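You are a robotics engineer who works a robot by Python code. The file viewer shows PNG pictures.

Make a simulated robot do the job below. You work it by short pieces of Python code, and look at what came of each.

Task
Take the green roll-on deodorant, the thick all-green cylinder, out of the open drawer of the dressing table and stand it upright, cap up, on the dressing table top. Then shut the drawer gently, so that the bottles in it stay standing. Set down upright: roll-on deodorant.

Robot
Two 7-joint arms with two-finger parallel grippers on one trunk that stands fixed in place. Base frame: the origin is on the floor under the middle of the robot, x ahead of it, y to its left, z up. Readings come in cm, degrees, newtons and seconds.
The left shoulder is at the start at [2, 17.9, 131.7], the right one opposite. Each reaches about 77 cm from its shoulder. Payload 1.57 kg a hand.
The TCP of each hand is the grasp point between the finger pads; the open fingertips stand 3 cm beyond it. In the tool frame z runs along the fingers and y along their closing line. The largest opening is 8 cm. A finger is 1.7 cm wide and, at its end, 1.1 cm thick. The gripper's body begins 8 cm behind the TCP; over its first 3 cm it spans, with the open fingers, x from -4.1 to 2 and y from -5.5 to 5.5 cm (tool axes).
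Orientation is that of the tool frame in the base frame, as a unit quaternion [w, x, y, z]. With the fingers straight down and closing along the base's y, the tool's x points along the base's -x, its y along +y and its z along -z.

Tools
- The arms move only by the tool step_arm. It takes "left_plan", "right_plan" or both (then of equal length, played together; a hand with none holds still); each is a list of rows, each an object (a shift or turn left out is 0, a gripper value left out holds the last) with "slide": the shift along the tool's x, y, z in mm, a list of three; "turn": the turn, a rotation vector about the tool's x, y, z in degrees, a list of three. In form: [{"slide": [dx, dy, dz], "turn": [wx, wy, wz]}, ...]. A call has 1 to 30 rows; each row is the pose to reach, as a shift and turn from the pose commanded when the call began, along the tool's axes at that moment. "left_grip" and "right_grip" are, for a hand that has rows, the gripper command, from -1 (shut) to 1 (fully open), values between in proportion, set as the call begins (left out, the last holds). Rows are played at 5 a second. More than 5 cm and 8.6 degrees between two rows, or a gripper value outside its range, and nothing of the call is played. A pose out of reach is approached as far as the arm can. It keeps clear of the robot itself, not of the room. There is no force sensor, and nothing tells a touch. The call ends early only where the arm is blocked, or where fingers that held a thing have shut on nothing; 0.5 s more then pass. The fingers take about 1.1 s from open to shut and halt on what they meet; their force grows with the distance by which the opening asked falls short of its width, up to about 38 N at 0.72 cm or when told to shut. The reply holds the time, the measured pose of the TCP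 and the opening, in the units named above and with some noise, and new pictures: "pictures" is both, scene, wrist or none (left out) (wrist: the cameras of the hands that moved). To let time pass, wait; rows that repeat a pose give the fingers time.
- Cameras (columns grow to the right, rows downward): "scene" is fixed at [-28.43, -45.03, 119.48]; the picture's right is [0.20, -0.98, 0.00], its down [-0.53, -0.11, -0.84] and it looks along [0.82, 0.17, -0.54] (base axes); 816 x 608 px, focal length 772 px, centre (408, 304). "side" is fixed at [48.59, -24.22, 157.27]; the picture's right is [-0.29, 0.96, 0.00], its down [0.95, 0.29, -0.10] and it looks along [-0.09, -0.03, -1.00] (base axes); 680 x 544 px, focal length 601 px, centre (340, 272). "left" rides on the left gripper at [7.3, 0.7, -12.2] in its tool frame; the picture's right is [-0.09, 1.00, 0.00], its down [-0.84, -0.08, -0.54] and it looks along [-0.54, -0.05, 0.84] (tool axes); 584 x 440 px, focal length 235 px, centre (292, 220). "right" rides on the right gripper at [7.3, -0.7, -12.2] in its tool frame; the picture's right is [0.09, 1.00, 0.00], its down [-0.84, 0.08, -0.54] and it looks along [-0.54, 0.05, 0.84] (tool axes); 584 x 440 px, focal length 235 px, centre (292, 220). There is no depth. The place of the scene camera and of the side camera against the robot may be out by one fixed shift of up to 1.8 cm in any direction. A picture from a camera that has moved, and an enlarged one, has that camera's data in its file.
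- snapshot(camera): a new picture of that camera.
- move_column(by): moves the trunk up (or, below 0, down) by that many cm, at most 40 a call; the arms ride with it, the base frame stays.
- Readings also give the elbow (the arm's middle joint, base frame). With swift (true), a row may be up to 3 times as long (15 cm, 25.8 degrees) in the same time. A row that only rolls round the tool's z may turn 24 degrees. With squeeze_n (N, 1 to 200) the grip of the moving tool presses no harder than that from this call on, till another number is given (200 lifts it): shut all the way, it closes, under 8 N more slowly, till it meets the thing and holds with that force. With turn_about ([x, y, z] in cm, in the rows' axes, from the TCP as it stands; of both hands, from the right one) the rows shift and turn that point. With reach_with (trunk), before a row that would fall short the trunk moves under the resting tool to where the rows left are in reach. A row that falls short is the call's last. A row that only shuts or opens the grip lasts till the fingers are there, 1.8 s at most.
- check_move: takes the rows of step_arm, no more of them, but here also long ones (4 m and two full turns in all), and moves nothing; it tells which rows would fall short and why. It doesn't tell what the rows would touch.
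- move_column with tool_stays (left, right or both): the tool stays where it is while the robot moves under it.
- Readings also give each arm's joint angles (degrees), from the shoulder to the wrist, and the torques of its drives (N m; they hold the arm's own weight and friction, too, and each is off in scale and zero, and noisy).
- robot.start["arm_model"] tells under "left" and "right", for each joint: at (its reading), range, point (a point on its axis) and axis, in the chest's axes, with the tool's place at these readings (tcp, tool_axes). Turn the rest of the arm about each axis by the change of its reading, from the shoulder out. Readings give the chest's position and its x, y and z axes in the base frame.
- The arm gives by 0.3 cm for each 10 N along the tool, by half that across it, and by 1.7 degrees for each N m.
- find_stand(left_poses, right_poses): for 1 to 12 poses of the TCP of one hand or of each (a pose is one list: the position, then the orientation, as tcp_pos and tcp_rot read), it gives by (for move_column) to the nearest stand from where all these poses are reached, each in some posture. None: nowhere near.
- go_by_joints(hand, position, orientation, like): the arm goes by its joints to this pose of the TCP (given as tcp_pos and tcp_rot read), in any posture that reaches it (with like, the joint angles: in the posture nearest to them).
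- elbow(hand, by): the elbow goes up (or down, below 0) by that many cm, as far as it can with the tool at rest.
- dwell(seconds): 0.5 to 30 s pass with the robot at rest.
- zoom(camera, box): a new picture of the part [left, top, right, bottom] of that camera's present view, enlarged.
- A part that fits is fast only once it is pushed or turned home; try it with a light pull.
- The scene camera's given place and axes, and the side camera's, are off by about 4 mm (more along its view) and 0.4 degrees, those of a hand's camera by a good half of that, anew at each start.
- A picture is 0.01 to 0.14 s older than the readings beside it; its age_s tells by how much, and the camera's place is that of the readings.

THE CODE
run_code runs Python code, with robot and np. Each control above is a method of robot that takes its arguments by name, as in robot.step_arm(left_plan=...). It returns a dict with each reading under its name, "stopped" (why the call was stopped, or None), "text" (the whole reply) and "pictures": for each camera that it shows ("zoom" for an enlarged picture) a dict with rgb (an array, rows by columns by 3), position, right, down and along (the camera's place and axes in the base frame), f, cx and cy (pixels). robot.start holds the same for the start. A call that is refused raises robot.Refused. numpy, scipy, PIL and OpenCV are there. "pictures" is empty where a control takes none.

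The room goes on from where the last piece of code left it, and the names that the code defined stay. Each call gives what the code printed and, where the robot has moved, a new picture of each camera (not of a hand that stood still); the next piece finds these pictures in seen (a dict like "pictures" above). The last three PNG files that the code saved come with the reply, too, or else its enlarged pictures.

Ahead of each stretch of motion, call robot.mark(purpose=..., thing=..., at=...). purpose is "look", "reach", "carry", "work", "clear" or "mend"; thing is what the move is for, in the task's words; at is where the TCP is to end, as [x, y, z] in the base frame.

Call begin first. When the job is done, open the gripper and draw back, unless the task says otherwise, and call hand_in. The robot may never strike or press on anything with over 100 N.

Request:
begin()

```text
The code runs in /workdir/runs/start0.
time: 0.0
left_tcp_pos: [27.49, -3.41, 91.54]
left_tcp_rot: [0.0, 0.0, 1.0, 0.0]
left_grip_width: 8.02
left_joint angles: [13.0, -0.5, -45.6, 105.8, 9.8, -115.0, 49.1]
left_joint torques: [5.15, -4.71, 1.05, 5.9, -0.01, -0.06, 0.02]
left_elbow: [10.42, 15.42, 104.1]
right_tcp_pos: [25.7, -30.67, 89.73]
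right_tcp_rot: [0.001, 0.0, 1.0, 0.001]
right_grip_width: 7.99
right_joint angles: [-9.7, 59.3, -16.2, 116.9, 50.6, -82.7, 31.3]
right_joint torques: [3.79, 7.29, 4.12, 2.43, 0.07, -0.03, -0.03]
right_elbow: [2.22, -42.82, 115.98]
trunk travel left (down, up): [-37.0, 20.0]
chest position: [-0.05, 0.03, 131.54]
chest axes: [[1.0, 0.0, 0.0], [0.0, 1.0, 0.0], [0.0, 0.0, 1.0]]
at 0 s; pictures: scene, right, left, side
```

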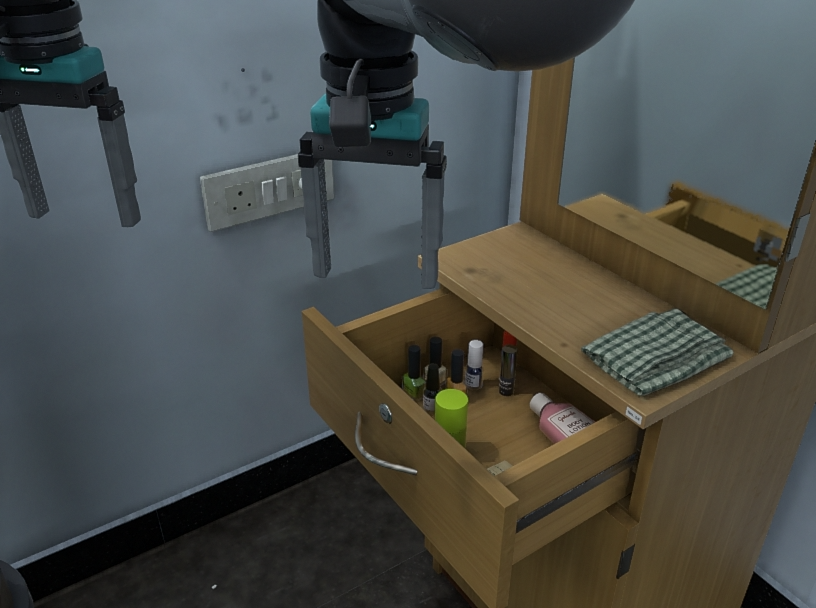

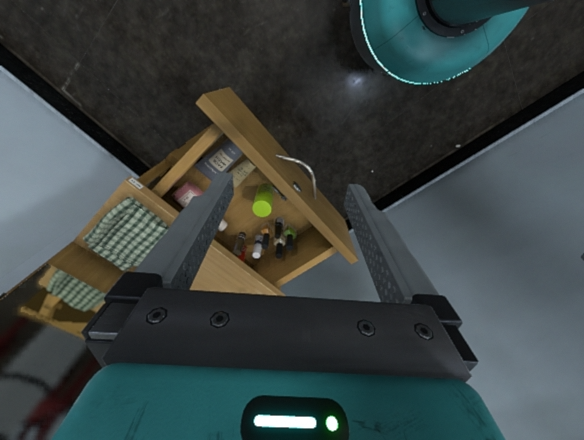

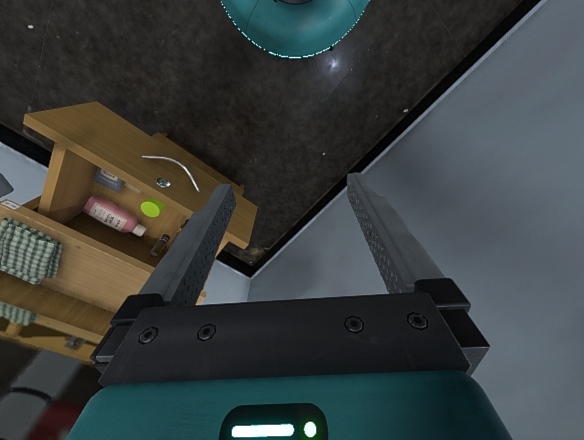

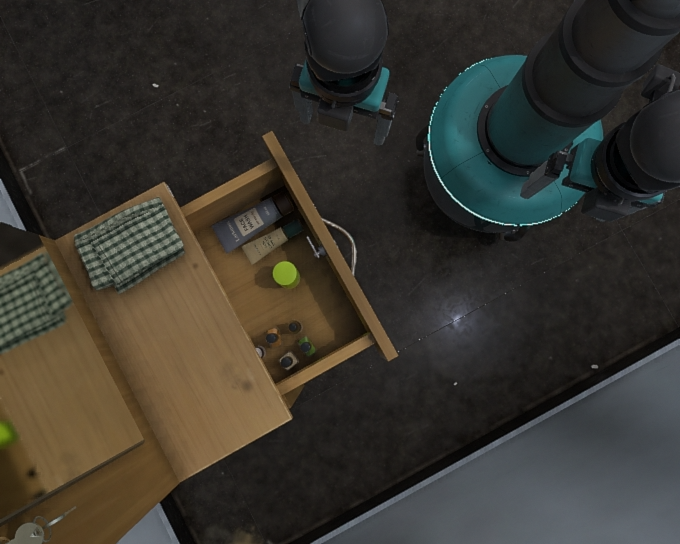

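```python
import numpy as np, json
from PIL import Image
print(robot.start.keys())
print(robot.start['text'])
print(robot.start['arm_model'])
for k,p in robot.start['pictures'].items():
    print(k,{a:(b if a!='rgb' else b.shape) for a,b in p.items()})
P0=robot.start['pictures']
z1=robot.zoom(camera='scene',box=[290,270,660,546])
z2=robot.zoom(camera='side',box=[160,120,440,420])
z3=robot.zoom(camera='right',box=[160,80,380,300])
for i,z in enumerate([z1,z2,z3]):
    p=z['pictures']['zoom']
    print({a:(b if a!='rgb' else b.shape) for a,b in p.items()})
```

```text
dict_keys(['stopped', 'text', 'time', 'left_tcp_pos', 'left_tcp_rot', 'left_grip_width', 'left_joint angles', 'left_joint torques', 'left_elbow', 'right_tcp_pos', 'right_tcp_rot', 'right_grip_width', 'right_joint angles', 'right_joint torques', 'right_elbow', 'trunk travel left (down, up)', 'chest position', 'chest axes', 'pictures', 'arm_model'])
time: 0.0
left_tcp_pos: [27.49, -3.41, 91.54]
left_tcp_rot: [0.0, 0.0, 1.0, 0.0]
left_grip_width: 8.02
left_joint angles: [13.0, -0.5, -45.6, 105.8, 9.8, -115.0, 49.1]
left_joint torques: [5.15, -4.71, 1.05, 5.9, -0.01, -0.06, 0.02]
left_elbow: [10.42, 15.42, 104.1]
right_tcp_pos: [25.7, -30.67, 89.73]
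right_tcp_rot: [0.001, 0.0, 1.0, 0.001]
right_grip_width: 7.99
right_joint angles: [-9.7, 59.3, -16.2, 116.9, 50.6, -82.7, 31.3]
right_joint torques: [3.79, 7.29, 4.12, 2.43, 0.07, -0.03, -0.03]
right_elbow: [2.22, -42.82, 115.98]
trunk travel left (down, up): [-37.0, 20.0]
chest position: [-0.05, 0.03, 131.54]
chest axes: [[1.0, 0.0, 0.0], [0.0, 1.0, 0.0], [0.0, 0.0, 1.0]]
{'left': {'at': [12.97, -0.53, -45.6, 105.81, 9.78, -115.02, 49.09], 'range': [[-66.0, 170.0], [-23.0, 147.0], [-147.0, 147.0], [2.0, 144.0], [-164.0, 164.0], [-115.0, 115.0], [-172.0, 172.0]], 'point': [[2.0, 11.32, 0.0], [2.0, 17.92, 0.0], [3.96, 17.84, -8.51], [10.46, 15.63, -27.91], [16.7, 9.16, -26.81], [27.55, -3.36, -19.08], [27.55, -3.36, -24.58]], 'axis': [[0.0, -1.0, 0.0], [0.9745, 0.0, 0.2244], [-0.2244, 0.0093, 0.9745], [-0.6977, -0.6996, -0.154], [-0.5935, 0.6849, -0.4227], [-0.7557, -0.6549, 0.0], [0.0001, -0.0001, 1.0]], 'slides': [False, False, False, False, False, False, False], 'tcp': [27.55, -3.35, -40.08], 'tool_axes': [[-1.0, -0.0001, 0.0001], [-0.0001, 1.0, 0.0001], [-0.0001, 0.0001, -1.0]]}, 'right': {'at': [-9.74, 59.33, -16.23, 116.93, 50.59, -82.66, 31.32], 'range': [[-66.0, 170.0], [-23.0, 147.0], [-147.0, 147.0], [2.0, 144.0], [-164.0, 164.0], [-115.0, 115.0], [-172.0, 172.0]], 'point': [[2.0, -11.32, 0.0], [2.0, -17.92, 0.0], [1.25, -25.44, -4.39], [2.05, -42.57, -15.77], [10.28, -40.11, -18.65], [25.75, -30.67, -21.0], [25.75, -30.67, -26.5]], 'axis': [[0.0, -1.0, 0.0], [-0.9856, 0.0, 0.1691], [-0.0863, -0.8601, -0.5027], [0.4151, -0.4897, 0.7667], [0.8465, 0.5166, -0.1284], [0.521, -0.8536, 0.0007], [-0.0001, -0.0009, -1.0]], 'slides': [False, False, False, False, False, False, False], 'tcp': [25.75, -30.69, -42.0], 'tool_axes': [[-1.0, -0.0014, 0.0001], [-0.0014, 1.0, -0.0009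], [-0.0001, -0.0009, -1.0]]}}
scene {'position': array([-28.43, -45.03, 119.48]), 'right': array([ 0.1999, -0.9798,  0.    ]), 'down': array([-0.5285, -0.1078, -0.842 ]), 'along': array([ 0.825 ,  0.1683, -0.5394]), 'f': 772.3, 'cx': 408.0, 'cy': 304.0, 'age_s': 0.107, 'rgb': (608, 816, 3)}
right {'position': array([ 18.27, -31.39, 101.8 ]), 'right': array([-0.0925,  0.9957, -0.0016]), 'down': array([0.8366, 0.0786, 0.5421]), 'along': array([ 0.5399,  0.0488, -0.8403]), 'f': 235.2, 'cx': 292.0, 'cy': 220.0, 'age_s': 0.018, 'rgb': (440, 584, 3)}
left {'position': array([ 20.15,  -2.6 , 103.74]), 'right': array([9.210e-02, 9.958e-01, 4.000e-04]), 'down': array([ 0.8382, -0.0777,  0.5398]), 'along': array([ 0.5376, -0.0493, -0.8418]), 'f': 235.2, 'cx': 292.0, 'cy': 220.0, 'age_s': 0.029, 'rgb': (440, 584, 3)}
side {'position': array([ 48.59, -24.22, 157.27]), 'right': array([-0.2889,  0.9574,  0.    ]), 'down': array([ 0.9528,  0.2875, -0.0974]), 'along': array([-0.0932, -0.0281, -0.9952]), 'f': 601.0, 'cx': 340.0, 'cy': 272.0, 'age_s': 0.075, 'rgb': (544, 680, 3)}
{'position': array([-28.43, -45.03, 119.48]), 'right': array([ 0.1999, -0.9798,  0.    ]), 'down': array([-0.5285, -0.1078, -0.842 ]), 'along': array([ 0.825 ,  0.1683, -0.5394]), 'f': 1701.3, 'cx': 260.4, 'cy': 74.9, 'age_s': 0.107, 'rgb': (608, 816, 3)}
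{'position': array([ 48.59, -24.22, 157.27]), 'right': array([-0.2889,  0.9574,  0.    ]), 'down': array([ 0.9528,  0.2875, -0.0974]), 'along': array([-0.0932, -0.0281, -0.9952]), 'f': 1089.9, 'cx': 412.5, 'cy': 275.6, 'age_s': 0.075, 'rgb': (544, 680, 3)}
{'position': array([ 18.27, -31.39, 101.8 ]), 'right': array([-0.0925,  0.9957, -0.0016]), 'down': array([0.8366, 0.0786, 0.5421]), 'along': array([ 0.5399,  0.0488, -0.8403]), 'f': 470.4, 'cx': 336.0, 'cy': 280.0, 'age_s': 0.018, 'rgb': (440, 584, 3)}
at 0 s; pictures: 002_zoom.png, 003_zoom.png, 004_zoom.png
```

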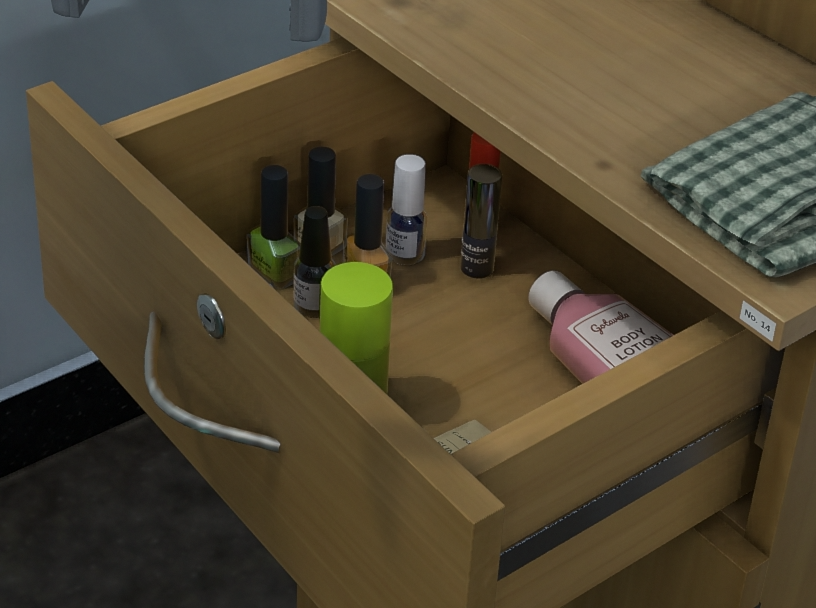

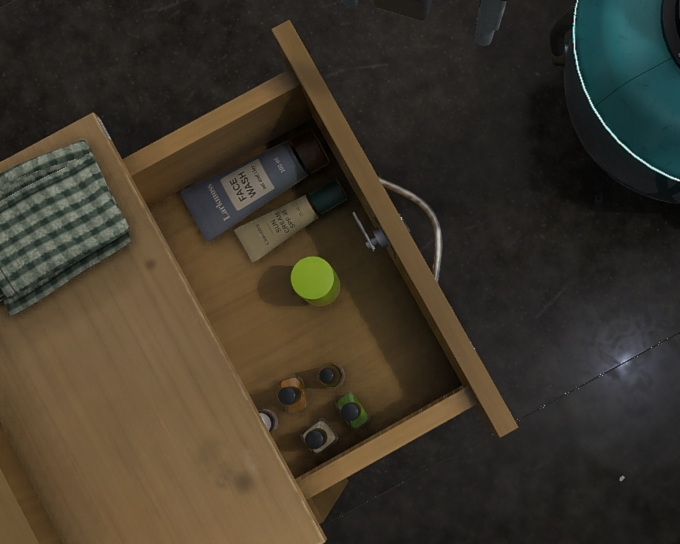

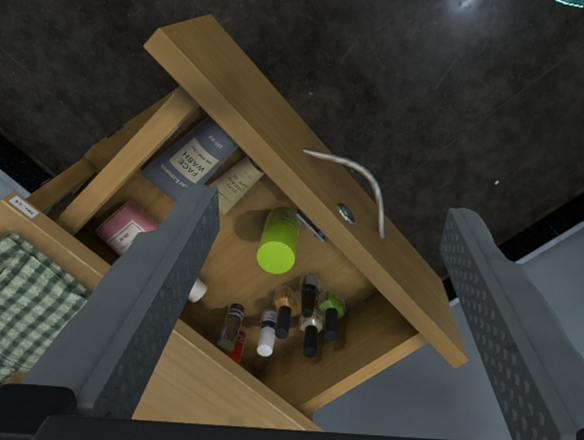

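```python
Z={}
def zoom(name,cam,box):
    z=robot.zoom(camera=cam,box=box); Z[name]=z['pictures']['zoom']; return Z[name]
Z['sc']=z1['pictures']['zoom'];Z['sd']=z2['pictures']['zoom'];Z['r']=z3['pictures']['zoom']
def ray(p,u,v):
    d=p['right']*(u-p['cx'])/p['f']+p['down']*(v-p['cy'])/p['f']+p['along']
    return np.array(p['position'],float),d/np.linalg.norm(d)
def tri(*obs):
    A=np.zeros((3,3));b=np.zeros(3);R=[]
    for p,u,v in obs:
        o,d=ray(p,u,v);M=np.eye(3)-np.outer(d,d);A+=M;b+=M@o;R.append((o,M))
    x=np.linalg.solve(A,b)
    return x,[round(float(np.linalg.norm(M@(x-o))),2) for o,M in R]
def proj(p,x):
    d=np.array(x,float)-p['position'];z=d@p['along']
    return np.array([p['cx']+p['f']*(d@p['right'])/z,p['cy']+p['f']*(d@p['down'])/z])
def onz(p,u,v,z):
    o,d=ray(p,u,v);return o+d*(z-o[2])/d[2]
np.set_printoptions(precision=2,suppress=True)
zoom('l','left',[10,80,290,290])
print('cap top',tri((Z['sc'],357,285),(Z['sd'],313,278)))
print('cap top',tri((Z['r'],276,257),(P0['left'],150,209)))
print('front corner far outer',tri((Z['sc'],27,90),(Z['sd'],518,427)))
print('front corner near outer',tri((Z['sc'],473,521),(Z['sd'],290,20)))
print('table corner near',tri((Z['sc'],782,322),(Z['sd'],95,113)))
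zoom('sc2','scene',[400,170,816,480])
zoom('sd2','side',[30,160,380,500])
```

```text
cap top (array([ 42.34, -35.66,  60.36]), [0.26, 0.26])
cap top (array([ 42.69, -35.32,  59.99]), [0.19, 0.19])
front corner far outer (array([ 49.69, -14.99,  65.57]), [0.29, 0.29])
front corner near outer (array([ 21.85, -43.57,  65.68]), [0.22, 0.22])
table corner near (array([ 34.79, -56.38,  67.72]), [0.2, 0.2])
at 0 s; pictures: 005_zoom.png, 006_zoom.png, 007_zoom.png
```

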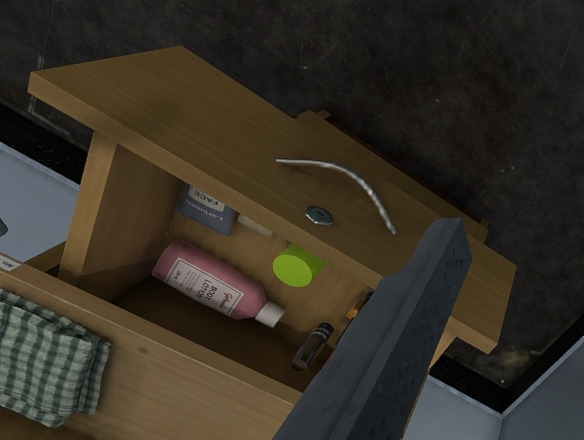

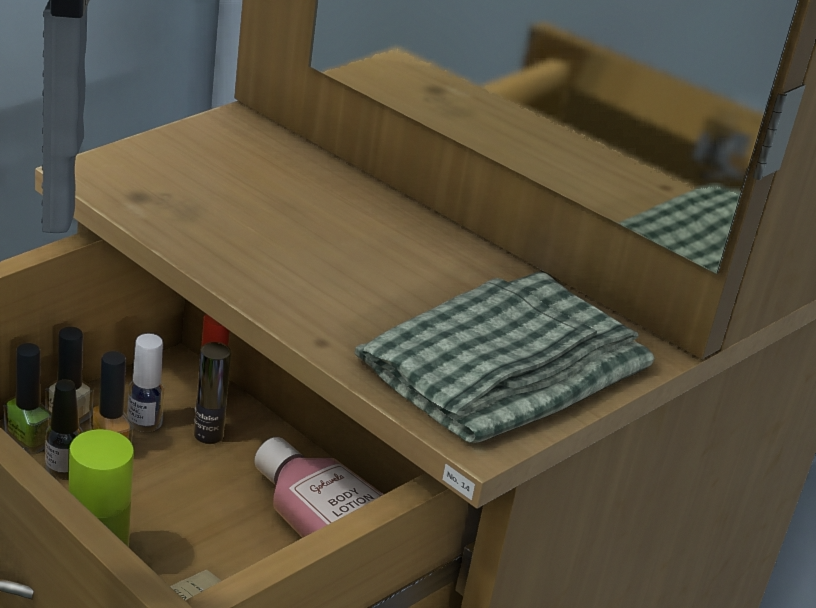

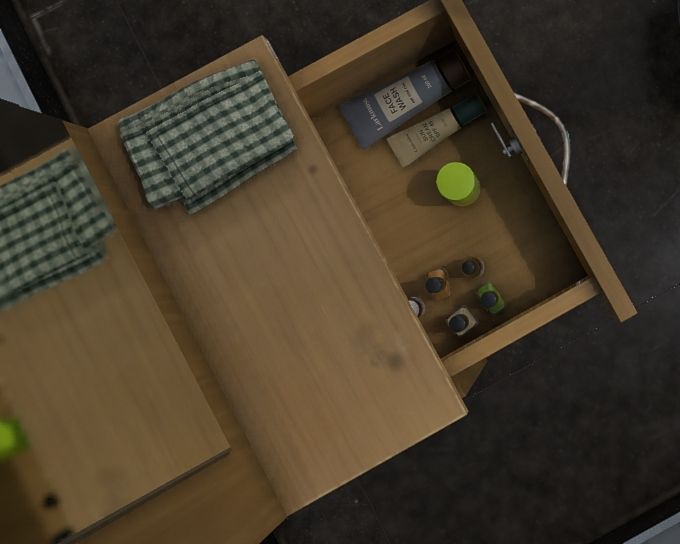

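```python
zoom('r2','right',[230,165,310,225])
zoom('sd3','side',[250,220,363,310])
zoom('sc3','scene',[350,370,500,482])
```

```text
at 0 s; pictures: 008_zoom.png, 009_zoom.png, 010_zoom.png
```

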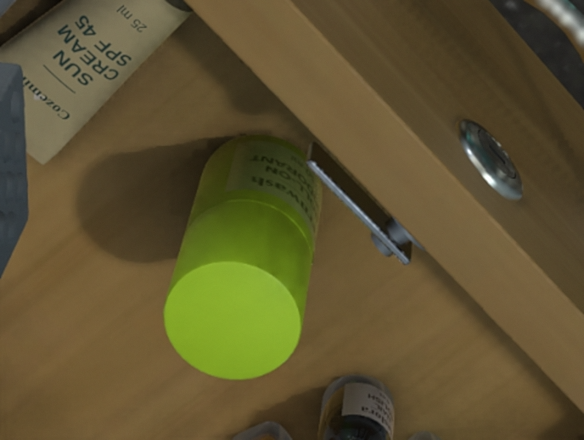

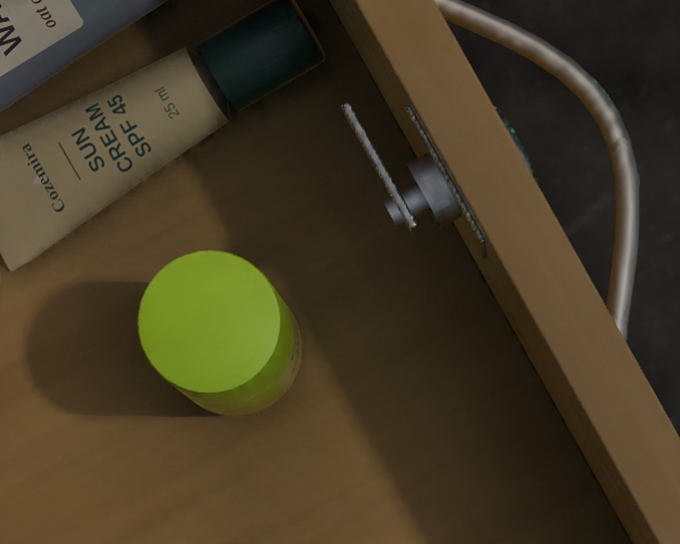

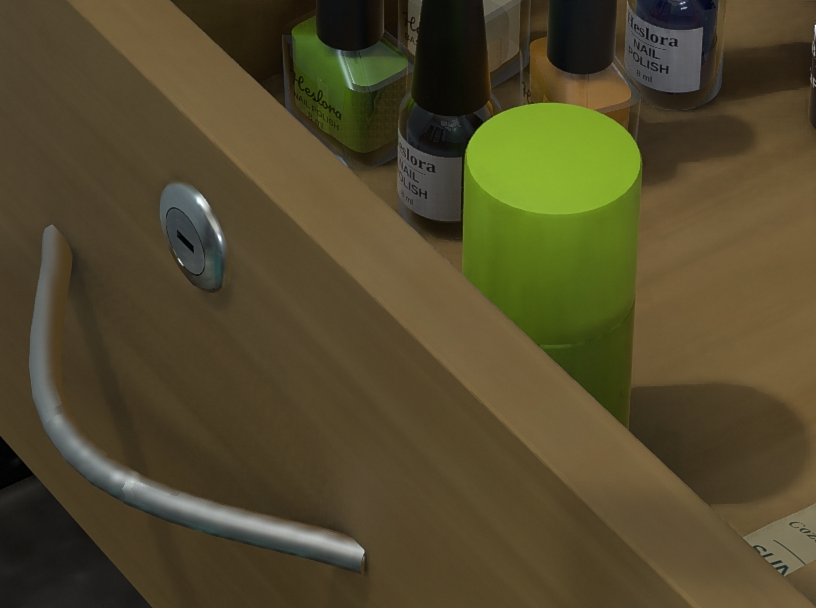

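```python
a,e=tri((Z['sc3'],553,158),(Z['sd3'],209,322));print('fixed',a,e)
b,e=tri((Z['r2'],233,320.5),(Z['l'],293.5,269));print('hands',b,e)
c,e=tri((Z['sc3'],553,158),(Z['sd3'],209,322),(Z['r2'],233,320.5),(Z['l'],293.5,269));print('all',c,e)
print('diam',141*((a-Z['sd3']['position'])@Z['sd3']['along'])/Z['sd3']['f'],177*((a-Z['sc3']['position'])@Z['sc3']['along'])/Z['sc3']['f'],137*((b-Z['r2']['position'])@Z['r2']['along'])/Z['r2']['f'])
for h in [8,9,10,11]:
    print(h,proj(Z['sd3'],a-[0,0,h]),proj(Z['r2'],b-[0,0,h]), 1.9*Z['r2']['f']/((b-[0,0,h]-Z['r2']['position'])@Z['r2']['along']))
# drawer
print('far outer top (hands)',tri((Z['r'],468,362),(Z['l'],498,342)))
print('near outer top (hands)',tri((Z['r'],160,28),(Z['l'],30,71)))
print('near inner top (hands)',tri((Z['r'],144,45),(Z['l'],27,91)))
print('near outer bottom (hands)',tri((Z['r'],212,15),(Z['l'],181,46)))
print('lock',tri((Z['r2'],494,158),(Z['l'],318,214)),tri((Z['r2'],494,158),(Z['sc3'],187,240)))
print('handle near',tri((Z['r'],305,151),(Z['l'],277,161)),tri((Z['r'],305,151),(Z['sc3'],362,557)))
print('handle far',tri((Z['r'],382,236),(Z['l'],394,233)),tri((Z['r'],382,236),(Z['sc3'],56,240)))
print('lock plate',tri((Z['r2'],408,262),(Z['sd3'],414,228)),tri((Z['r2'],309,163),(Z['sd3'],344,104)))
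print('knot',tri((Z['sc2'],320,343),(Z['sd2'],313,169)),tri((Z['sc2'],138,198),(Z['sd2'],395,360)),tri((Z['sc2'],320,343),(Z['l'],143,350)))
print('top back far',tri((Z['sc2'],236,100),(Z['sd2'],288,514)))
print('top front far',tri((Z['sc2'],36,169),(Z['sd2'],465,414)))
print('top back near',tri((Z['sc2'],702,360),(Z['sd2'],93,132)))
print('cloth',[onz(Z['sd2'],u,v,68.5) for u,v in [(297,146),(191,214),(152,208),(257,60)]])
print('nail caps',tri((Z['sc'],316,212),(Z['sd'],327,375)),tri((Z['sc'],369,181),(Z['sd'],288,396)),tri((Z['sc'],274,172),(Z['sd'],350,412)),tri((Z['sc'],321,153),(Z['sd'],315,439)))
print('suncream corner',tri((Z['r2'],42,163),(Z['sd3'],11,270)))
```

```text
fixed [ 42.35 -35.67  60.4 ] [0.22, 0.22]
hands [ 42.81 -35.34  59.74] [0.27, 0.27]
all [ 42.58 -35.47  60.06] [0.41, 0.3, 0.33, 0.41]
diam 3.7935548738147826 3.8771237478411273 3.8619346054628534
8 [226.72 347.68] [261.75 187.04] 59.181305762678384
9 [229.67 350.68] [264.66 173.64] 58.292648906656034
10 [232.57 353.62] [267.49 160.64] 57.43028509205834
11 [235.41 356.52] [270.24 148.02] 56.59306441629258
far outer top (hands) (array([ 50.4 , -14.55,  64.91]), [0.37, 0.37])
near outer top (hands) (array([ 22.19, -43.17,  65.35]), [0.15, 0.15])
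near inner top (hands) (array([ 23.41, -44.43,  65.26]), [0.11, 0.11])
near outer bottom (hands) (array([ 22.26, -43.05,  49.94]), [0.22, 0.22])
lock (array([ 36.03, -28.73,  62.38]), [0.2, 0.2]) (array([ 36.6 , -28.85,  61.73]), [0.16, 0.16])
handle near (array([ 32.02, -33.06,  58.26]), [0.18, 0.18]) (array([ 32.56, -33.33,  57.41]), [0.23, 0.23])
handle far (array([ 40.42, -24.55,  57.9 ]), [0.13, 0.13]) (array([ 40.86, -24.71,  57.43]), [0.24, 0.24])
lock plate (array([ 38.64, -30.69,  63.78]), [0.01, 0.01]) (array([ 36.07, -33.32,  63.99]), [0.05, 0.05])
knot (array([ 45.56, -47.89,  67.81]), [0.17, 0.17]) (array([ 60.17, -35.21,  67.8 ]), [0.19, 0.19]) (array([ 46.25, -48.02,  67.15]), [0.2, 0.2])
top back far (array([ 76.05, -40.42,  67.89]), [0.32, 0.32])
top front far (array([ 62.99, -27.63,  67.67]), [0.2, 0.2])
top back near (array([ 48.19, -69.17,  67.7 ]), [0.46, 0.46])
cloth [array([ 43.95, -49.63,  68.5 ]), array([ 52.8 , -57.03,  68.5 ]), array([ 53.31, -60.66,  68.5 ]), array([ 37.3 , -55.78,  68.5 ])]
nail caps (array([ 50.25, -32.03,  58.85]), [0.27, 0.27]) (array([ 53.02, -34.75,  59.51]), [0.26, 0.26]) (array([ 52.78, -29.03,  59.52]), [0.26, 0.26]) (array([ 55.99, -31.35,  59.01]), [0.26, 0.26])
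suncream corner (array([ 42.04, -42.18,  52.92]), [0.1, 0.1])
at 0 s; pictures: none, as the robot has not moved
```

```python
zoom('g1','scene',[230,20,560,300])
zoom('g2','side',[260,20,430,156])
zoom('g3','side',[500,100,680,244])
for k in ['g1','g2']:
    print(k,proj(Z[k],P0['right']['position']),proj(Z[k],[25.7,-30.67-4,86.73]),proj(Z[k],[25.7,-30.67+4,86.73]))
print(proj(Z['g3'],P0['left']['position']),proj(Z['g3'],[27.49,-7.41,88.54]))
```

```text
g1 [302.03 241.58] [453.73 560.45] [252.42 539.5 ]
g2 [398.23 -46.74] [207.72 414.05] [461.69 488.58]
[582.45   6.69] [116.43 371.18]
at 0 s; pictures: 011_zoom.png, 012_zoom.png, 013_zoom.png
```

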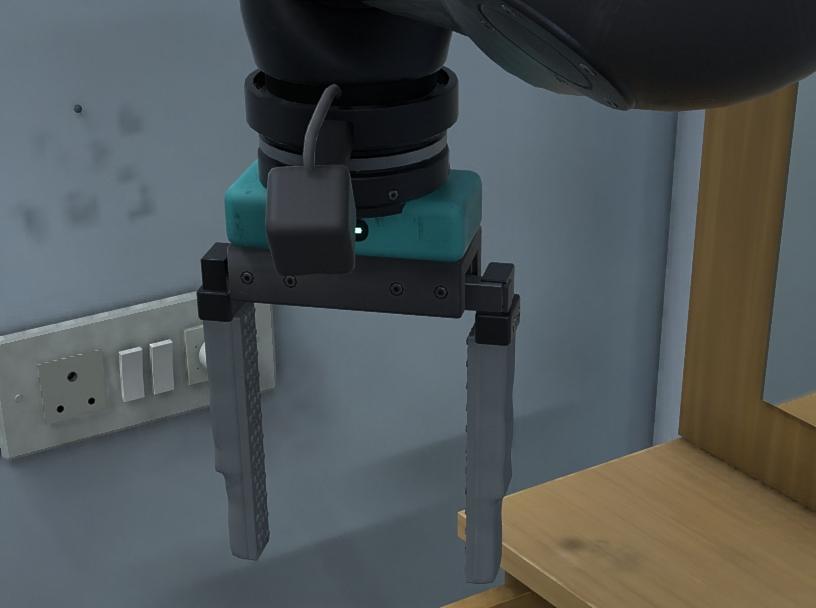

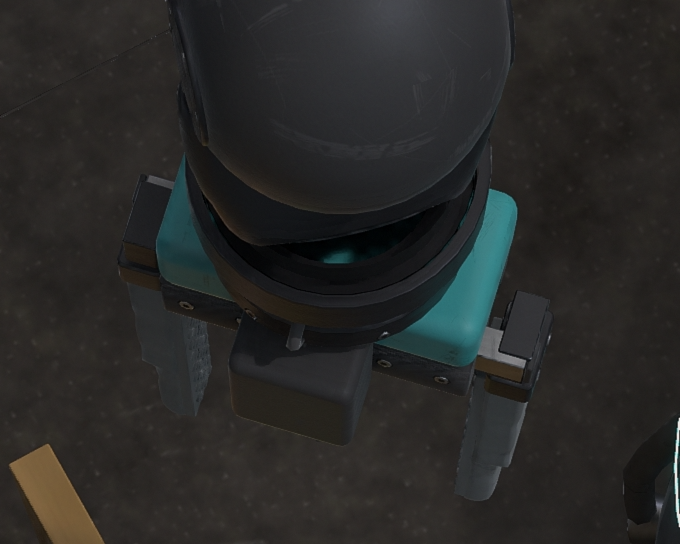

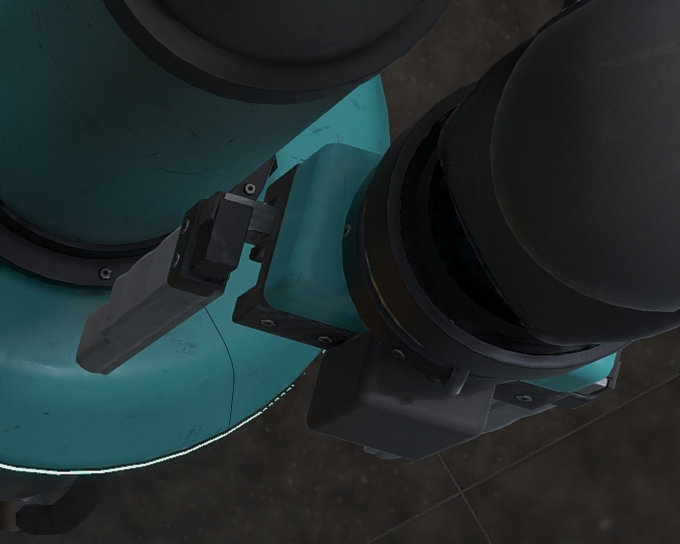

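```python
from scipy.spatial.transform import Rotation as Rot, Slerp
ang=np.radians(45.6)
U=np.array([np.cos(ang),np.sin(ang),0]);N=np.array([np.sin(ang),-np.cos(ang),0]);EZ=np.array([0,0,1.])
O=np.array([22.2,-43.2,0])
def D2B(u,n,z): return O+u*U+n*N+z*EZ
def B2D(p): d=np.array(p)-O; return np.array([d@U,d@N,d[2]])
def ori(th,yaw=0):
    t=np.radians(th);z=np.sin(t)*N-np.cos(t)*EZ;x=-np.cos(t)*N-np.sin(t)*EZ
    return Rot.from_euler('z',yaw,degrees=True)*Rot.from_matrix(np.c_[x,np.cross(z,x),z])
def q(R): a=R.as_quat(); return [float(a[3]),float(a[0]),float(a[1]),float(a[2])]
def fromq(a): return Rot.from_quat([a[1],a[2],a[3],a[0]])
M=robot.start['arm_model']['right']
def fk(j):
    T=np.eye(4);pts=[];axs=[]
    for i in range(7):
        p=np.array(M['point'][i]);a=np.array(M['axis'][i]);a=a/np.linalg.norm(a)
        pts.append(T[:3,:3]@p+T[:3,3]);axs.append(T[:3,:3]@a)
        R=Rot.from_rotvec(a*np.radians(j[i]-M['at'][i])).as_matrix()
        A=np.eye(4);A[:3,:3]=R;A[:3,3]=p-R@p;T=T@A
    return T[:3,:3]@np.array(M['tcp'])+T[:3,3],T[:3,:3]@np.array(M['tool_axes']).T,np.array(pts),np.array(axs)
for e in [2,10,20,30,40,50,60,144]:
    j=list(M['at']);j[3]=e;_,_,pts,_=fk(j);print(e,np.linalg.norm(pts[5]-pts[1]))
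deo=np.array([42.7,-35.35,60.0]);print(B2D(deo))
def pose(p,R): return [float(v) for v in p]+q(R)
for th in [12,15,18,20]:
    G=pose([42.7,-35.35,57.8],ori(th));Pl=pose(D2B(19,24.5,74),ori(th));Up=pose(D2B(19,24.5,77),ori(th))
    print(th,robot.find_stand(right_poses=[G,Pl,Up])['text'])
print('wall',[B2D(onz(P0['side'],u,v,0)) for u,v in [(300,520),(670,330)]], B2D([27.49,-3.41,0]))
```

```text
2 56.09808023457756
10 56.2883032854859
20 56.14107069810807
30 55.56725120017254
40 54.57123331771498
50 53.16063670334192
60 51.346257789967105
144 22.790095166048417
[19.95  9.15 60.  ]
12 by: None
15 by: None
18 by: -30.0
20 by: -30.0
wall [array([68.86, 37.37,  0.  ]), array([ 73.27, -69.85,   0.  ])] [ 32.13 -24.06   0.  ]
at 0 s; pictures: scene, side
```

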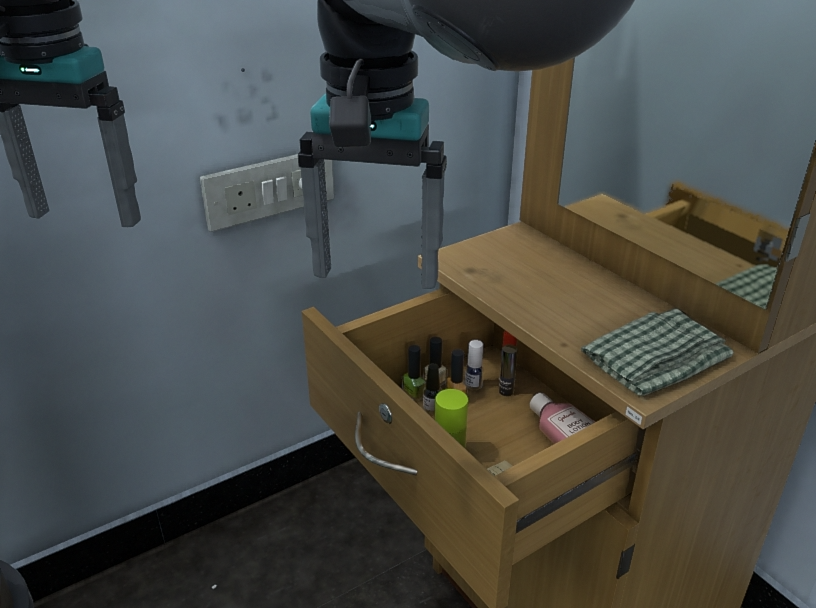

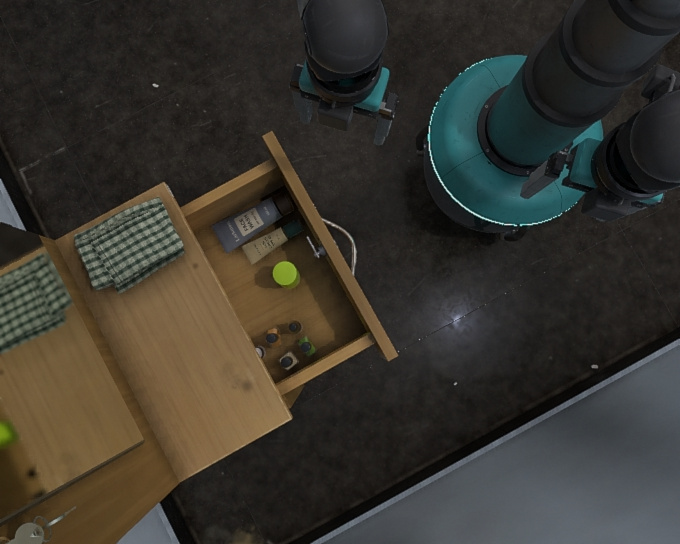

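```python
cmd={'p':np.array(robot.start['right_tcp_pos'],float),'R':fromq(robot.start['right_tcp_rot'])}
def rows_of(poses):
    Ri=cmd['R'].inv()
    return [{'slide':[float(v) for v in Ri.apply(p-cmd['p'])*10],'turn':[float(v) for v in (Ri*R).as_rotvec(degrees=True)]} for p,R in poses]
def ease(n): return (1-np.cos(np.pi*np.arange(1,n+1)/n))/2
def line(p,R,n):
    s=Slerp([0,1],Rot.concatenate([cmd['R'],R]))
    return [(cmd['p']+(np.array(p)-cmd['p'])*t,s(min(t,1))) for t in ease(n)]
def show(r):
    print('t',r['time'],'stopped',r['stopped'],'tcp',r['right_tcp_pos'],'D',B2D(r['right_tcp_pos']),'err',np.array(r['right_tcp_pos'])-cmd['p'],'rot err',(fromq(r['right_tcp_rot'])*cmd['R'].inv()).as_rotvec(degrees=True))
    print(' w',r['right_grip_width'],'j',r['right_joint angles'],'tq',r['right_joint torques'],'elbow',r['right_elbow'],'chest',r['chest position'])
def play(poses,**k):
    global last
    last=robot.step_arm(right_plan=rows_of(poses),**k)
    cmd['p'],cmd['R']=np.array(poses[-1][0]),poses[-1][1]
    show(last);return last
RG=ori(18)
pl=line(D2B(19.95,8.8,89.73),RG,11)
print(robot.check_move(right_plan=rows_of(pl))['text'])
# the later poses, as they would lie against the trunk after 24 cm down
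up=24*EZ
test=[pl[-1],(D2B(19.95,9.15,58)+up,RG),(D2B(19.95,10,77)+up,RG),(D2B(18.5,24.2,77)+up,ori(18,12)),(D2B(18.5,24.2,73.5)+up,ori(18,12)),(D2B(18.5,19,80)+up,ori(18,12)),(D2B(20,-8,72)+up,ori(45)),(D2B(20,-8,60)+up,ori(45)),(D2B(20,16,60)+up,ori(45))]
print(robot.check_move(right_plan=rows_of(test))['text'])
```

```text
every row is in reach
every row is in reach
at 0 s; pictures: scene, side
```

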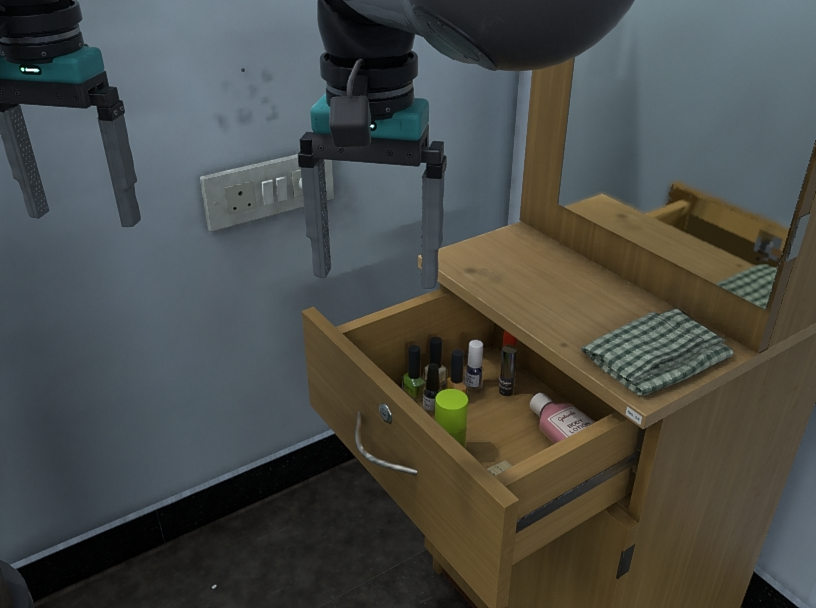

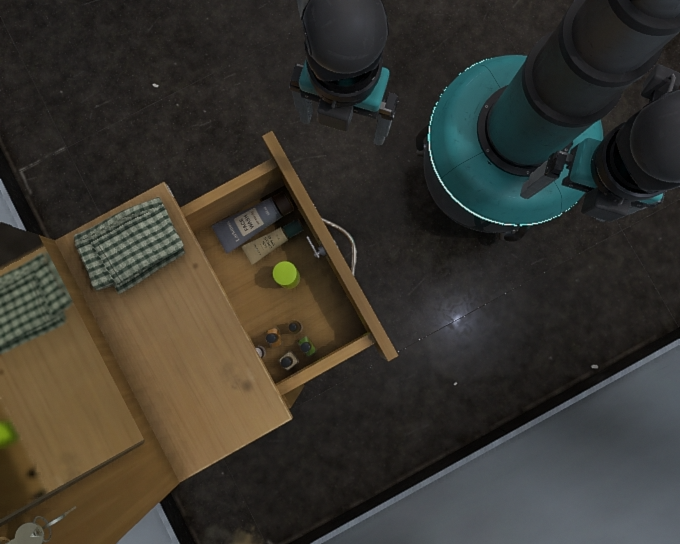

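```python
zoom('car','scene',[470,380,700,590])
zoom('car2','side',[140,120,310,256])
robot.mark(purpose='reach',thing='green roll-on deodorant',at=[42.7,-35.35,58.0])
play(pl,right_grip=0.65)
```

```text
t 2.7 stopped None tcp [42.58, -35.19, 89.67] D [19.98  8.96 89.67] err [ 0.13 -0.09 -0.06] rot err [-0.19  0.05 -0.14]
 w 6.59 j [16.9, 38.3, -19.1, 88.7, 25.5, -84.3, 58.7] tq [7.67, 5.61, 3.65, 3.47, -0.22, 0.05, 0.01] elbow [11.47, -35.22, 110.0] chest [-0.05, 0.02, 131.54]
at 3 s; pictures: scene, right, side, 022_zoom.png, 023_zoom.png
```

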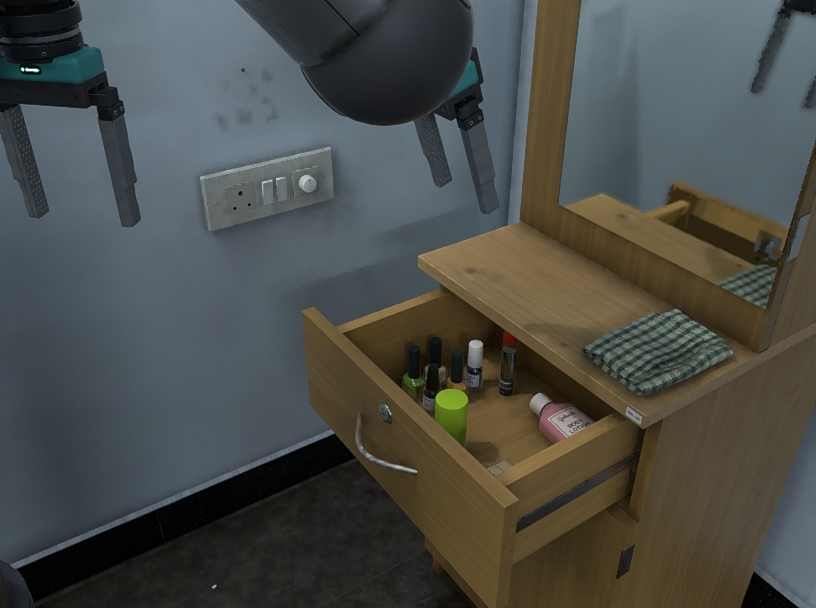

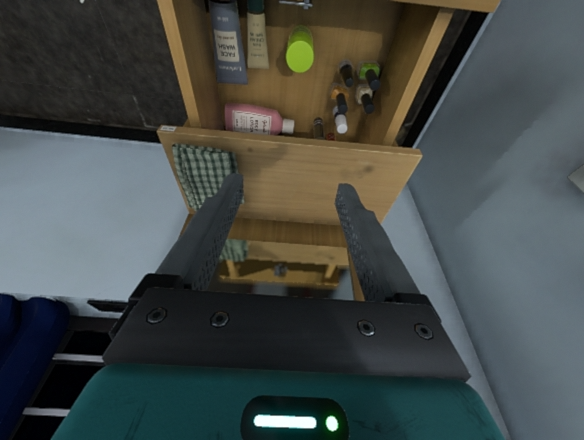

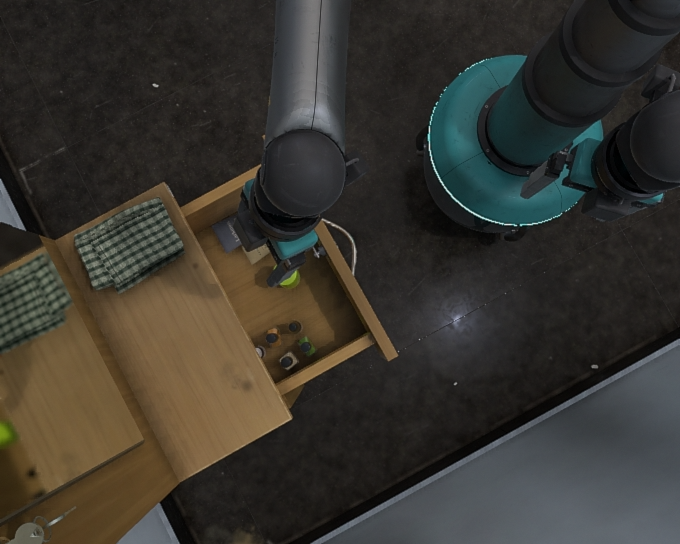

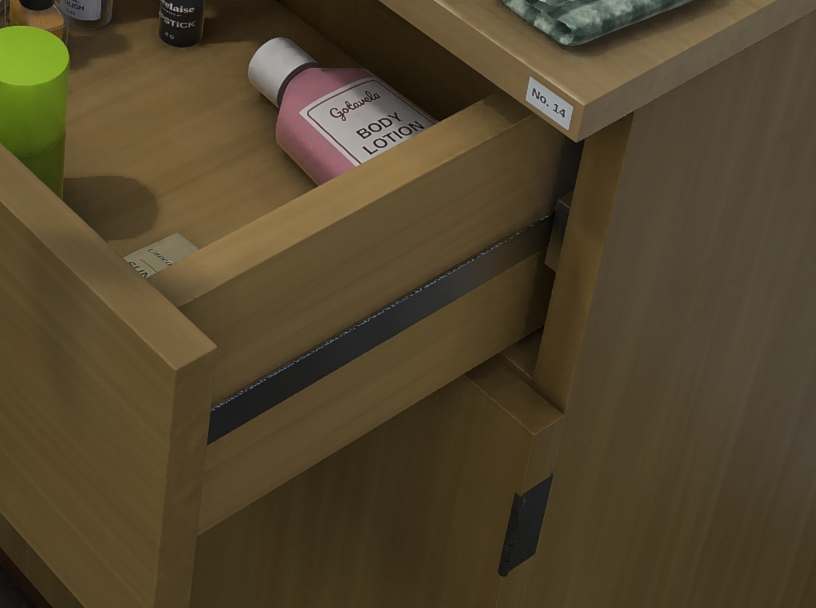

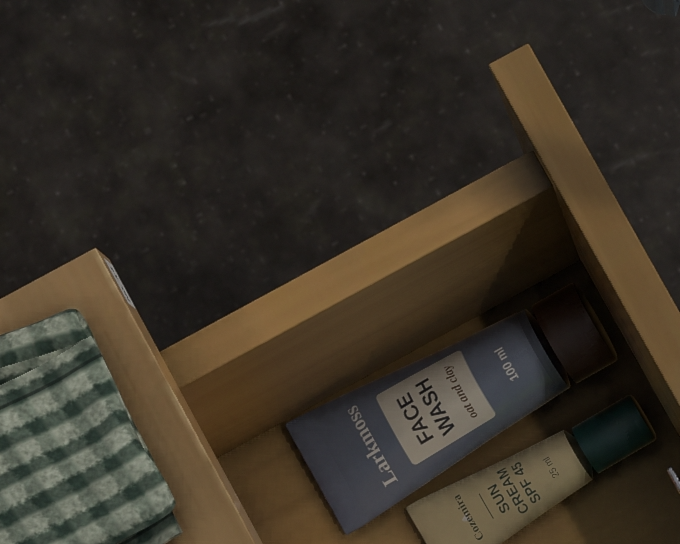

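```python
S1=seen
zoom('r3','right',[150,0,430,210])
print(proj(S1['right'],deo))
last=robot.move_column(by=-24)
cmd['p']=cmd['p']-24*EZ
show(last)
zoom('r4','right',[190,20,400,178])
```

```text
[298.74  53.29]
t 6.7 stopped None tcp [42.69, -35.06, 65.72] D [20.15  8.94 65.72] err [ 0.24  0.04 -0.01] rot err [-0.21  0.06 -0.03]
 w 6.59 j [16.9, 38.5, -19.3, 88.8, 25.6, -84.2, 58.9] tq [8.25, 5.35, 3.72, 3.27, -0.18, 0.11, -0.02] elbow [11.22, -35.32, 86.12] chest [-0.08, 0.1, 107.78]
at 7 s; pictures: scene, right, left, side, 026_zoom.png, 028_zoom.png
```

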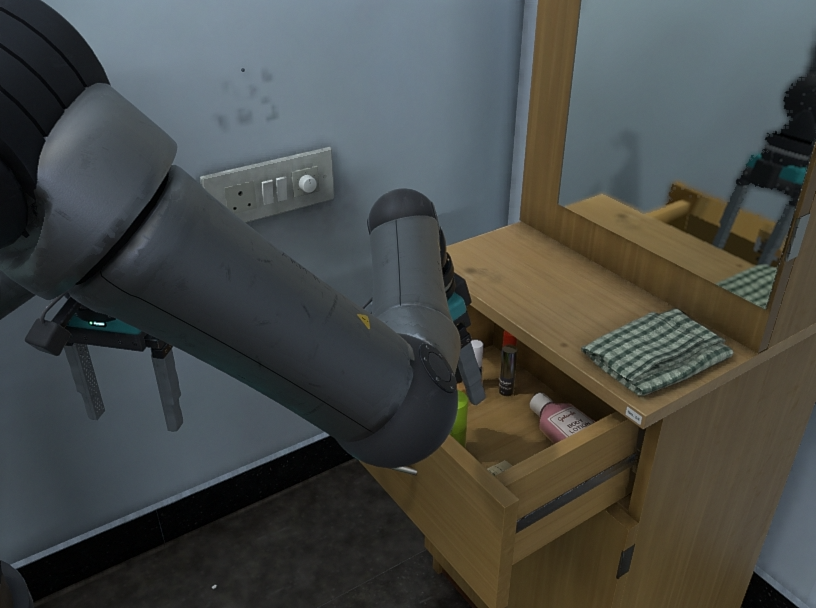

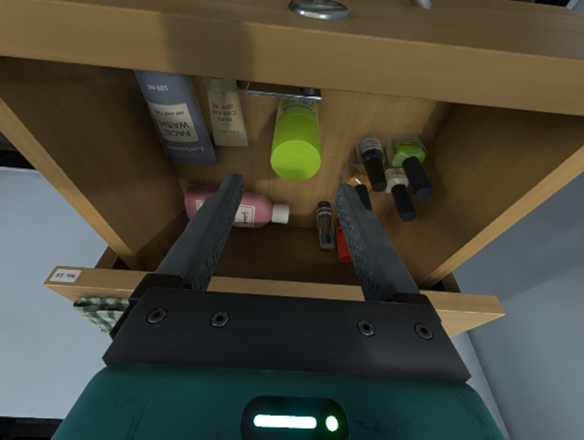

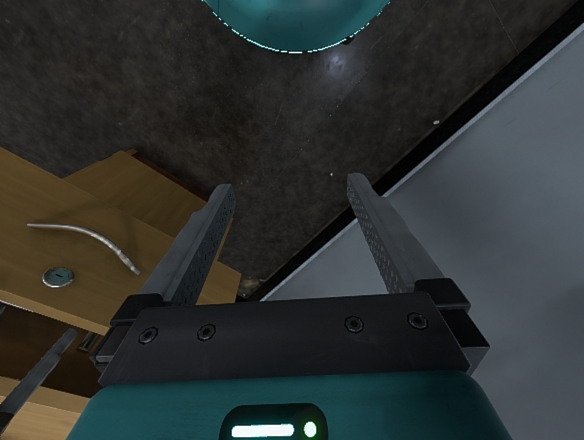

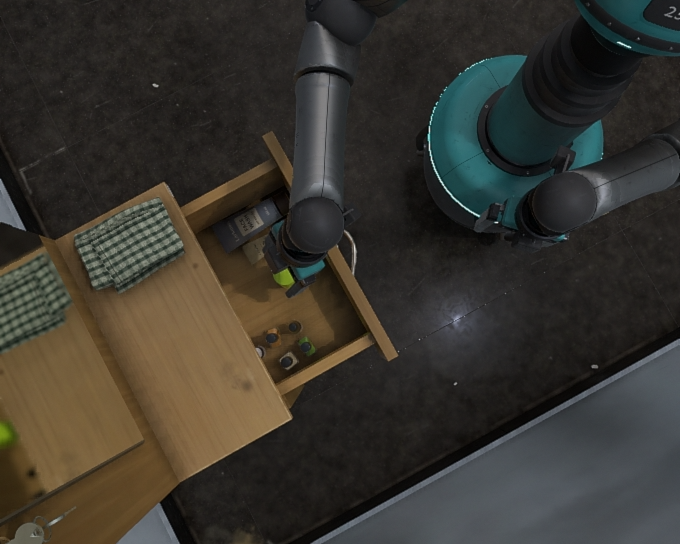

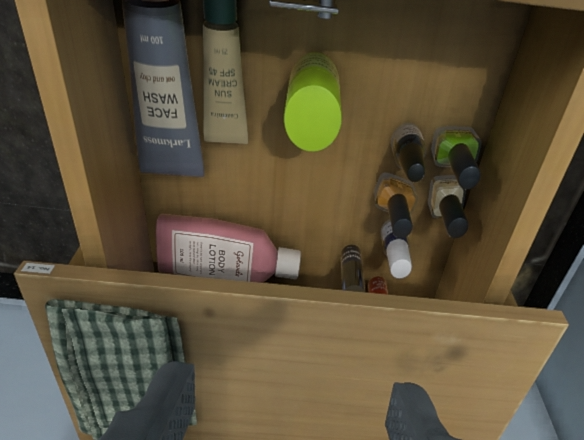

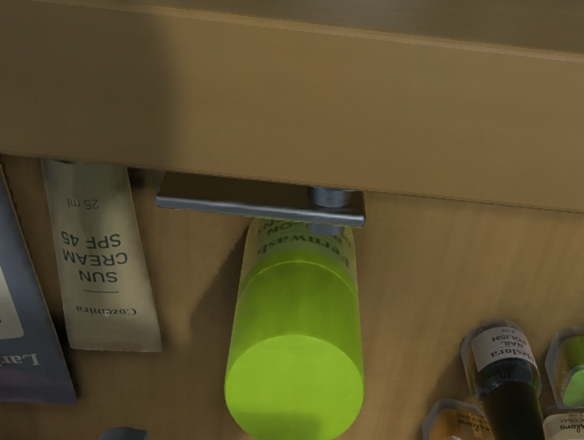

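```python
S2=seen
x,e=tri((Z['r4'],294,391),(Z['r3'],312.5,118),(Z['r2'],233,320.5));print('cap',x,B2D(x),e)
print('diam',140*((x-Z['r4']['position'])@Z['r4']['along'])/Z['r4']['f'])
for z in [59.7,60,60.4]: print(B2D(onz(Z['r4'],294,391,z)))
for nm,o in {'table near':((S2['right'],43,284),(Z['r3'],14,274)),'table far':((S2['right'],505,313),(Z['r3'],568,324)),'lockplate':((Z['r4'],365,222),(Z['r3'],338,12),(Z['r2'],408,262)),'suncream':((Z['r4'],161,351),(Z['r3'],248,143),(Z['r2'],42,163))}.items():
    x,e=tri(*o);print(nm,x,B2D(x),e)
for z in [65,65.3,65.6]: print('front',B2D(onz(Z['r4'],300,27,z)),B2D(onz(Z['r4'],300,182,z)))
print('fixed: table near',B2D([34.79,-56.38,67.72]),'far',B2D([62.99,-27.63,67.67]),'front',B2D([21.85,-43.57,65.68]),B2D([49.69,-14.99,65.57]))
Rm=fromq(last['right_tcp_rot']);pm=np.array(last['right_tcp_pos'])
for s in (-1,1):
    print([proj(S2['right'],pm+Rm.apply([dx,s*3.295,3])) for dx in (0.85,0,-0.85)])
```

```text
cap [ 43.15 -35.47  59.68] [20.18  9.55 59.68] [0.05, 0.07, 0.07]
diam 3.962430270885688
[20.14  9.5  59.7 ]
[20.13  9.28 60.  ]
[20.11  8.98 60.4 ]
table near [ 35.53 -56.53  67.3 ] [-0.2  18.85 67.3 ] [0.07, 0.07]
table far [ 63.89 -27.27  67.33] [40.55 18.64 67.33] [0.08, 0.08]
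lockplate [ 39.48 -30.75  62.23] [20.99  3.63 62.23] [0.03, 0.09, 0.1]
suncream [ 42.88 -42.51  51.37] [14.96 14.29 51.37] [0.07, 0.1, 0.11]
front [19.4   0.25 65.  ] [19.59  1.98 65.  ]
front [19.4   0.18 65.3 ] [19.58  1.87 65.3 ]
front [19.4   0.12 65.6 ] [19.58  1.75 65.6 ]
fixed: table near [-0.61 18.22 67.72] far [39.66 18.25 67.67] front [-0.51  0.01 65.68] [39.39 -0.1  65.57]
[array([247.56, 177.07]), array([247.67, 188.34]), array([247.78, 198.99])]
[array([342.22, 185.27]), array([339.75, 196.08]), array([337.42, 206.33])]
at 7 s; pictures: none, as the robot has not moved
```

```python
G=D2B(20.2,9.3,57.6)
robot.mark(purpose='reach',thing='green roll-on deodorant',at=[float(v) for v in G])
play(line(G,RG,7))
if last['stopped'] is None:
    play([(G,RG)],right_grip=-1,squeeze_n=16)
```

```text
t 8.5 stopped None tcp [43.09, -35.35, 57.48] D [20.22  9.43 57.48] err [ 0.11 -0.08 -0.12] rot err [-0.21  0.06 -0.03]
 w 6.59 j [18.3, 31.8, -22.5, 70.1, 21.0, -68.9, 56.0] tq [8.6, 4.83, 2.76, 3.17, -0.2, 0.23, -0.06] elbow [12.26, -32.56, 84.53] chest [-0.08, 0.1, 107.78]
t 10.4 stopped None tcp [43.11, -35.4, 57.49] D [20.2   9.48 57.49] err [ 0.13 -0.13 -0.11] rot err [-0.21  0.06 -0.03]
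 w 3.89 j [18.4, 31.8, -22.4, 70.0, 21.1, -68.9, 55.8] tq [8.71, 5.39, 2.86, 3.49, -0.14, 0.14, -0.05] elbow [12.27, -32.23, 84.33] chest [-0.08, 0.1, 107.78]
at 10 s; pictures: scene, right, side
```

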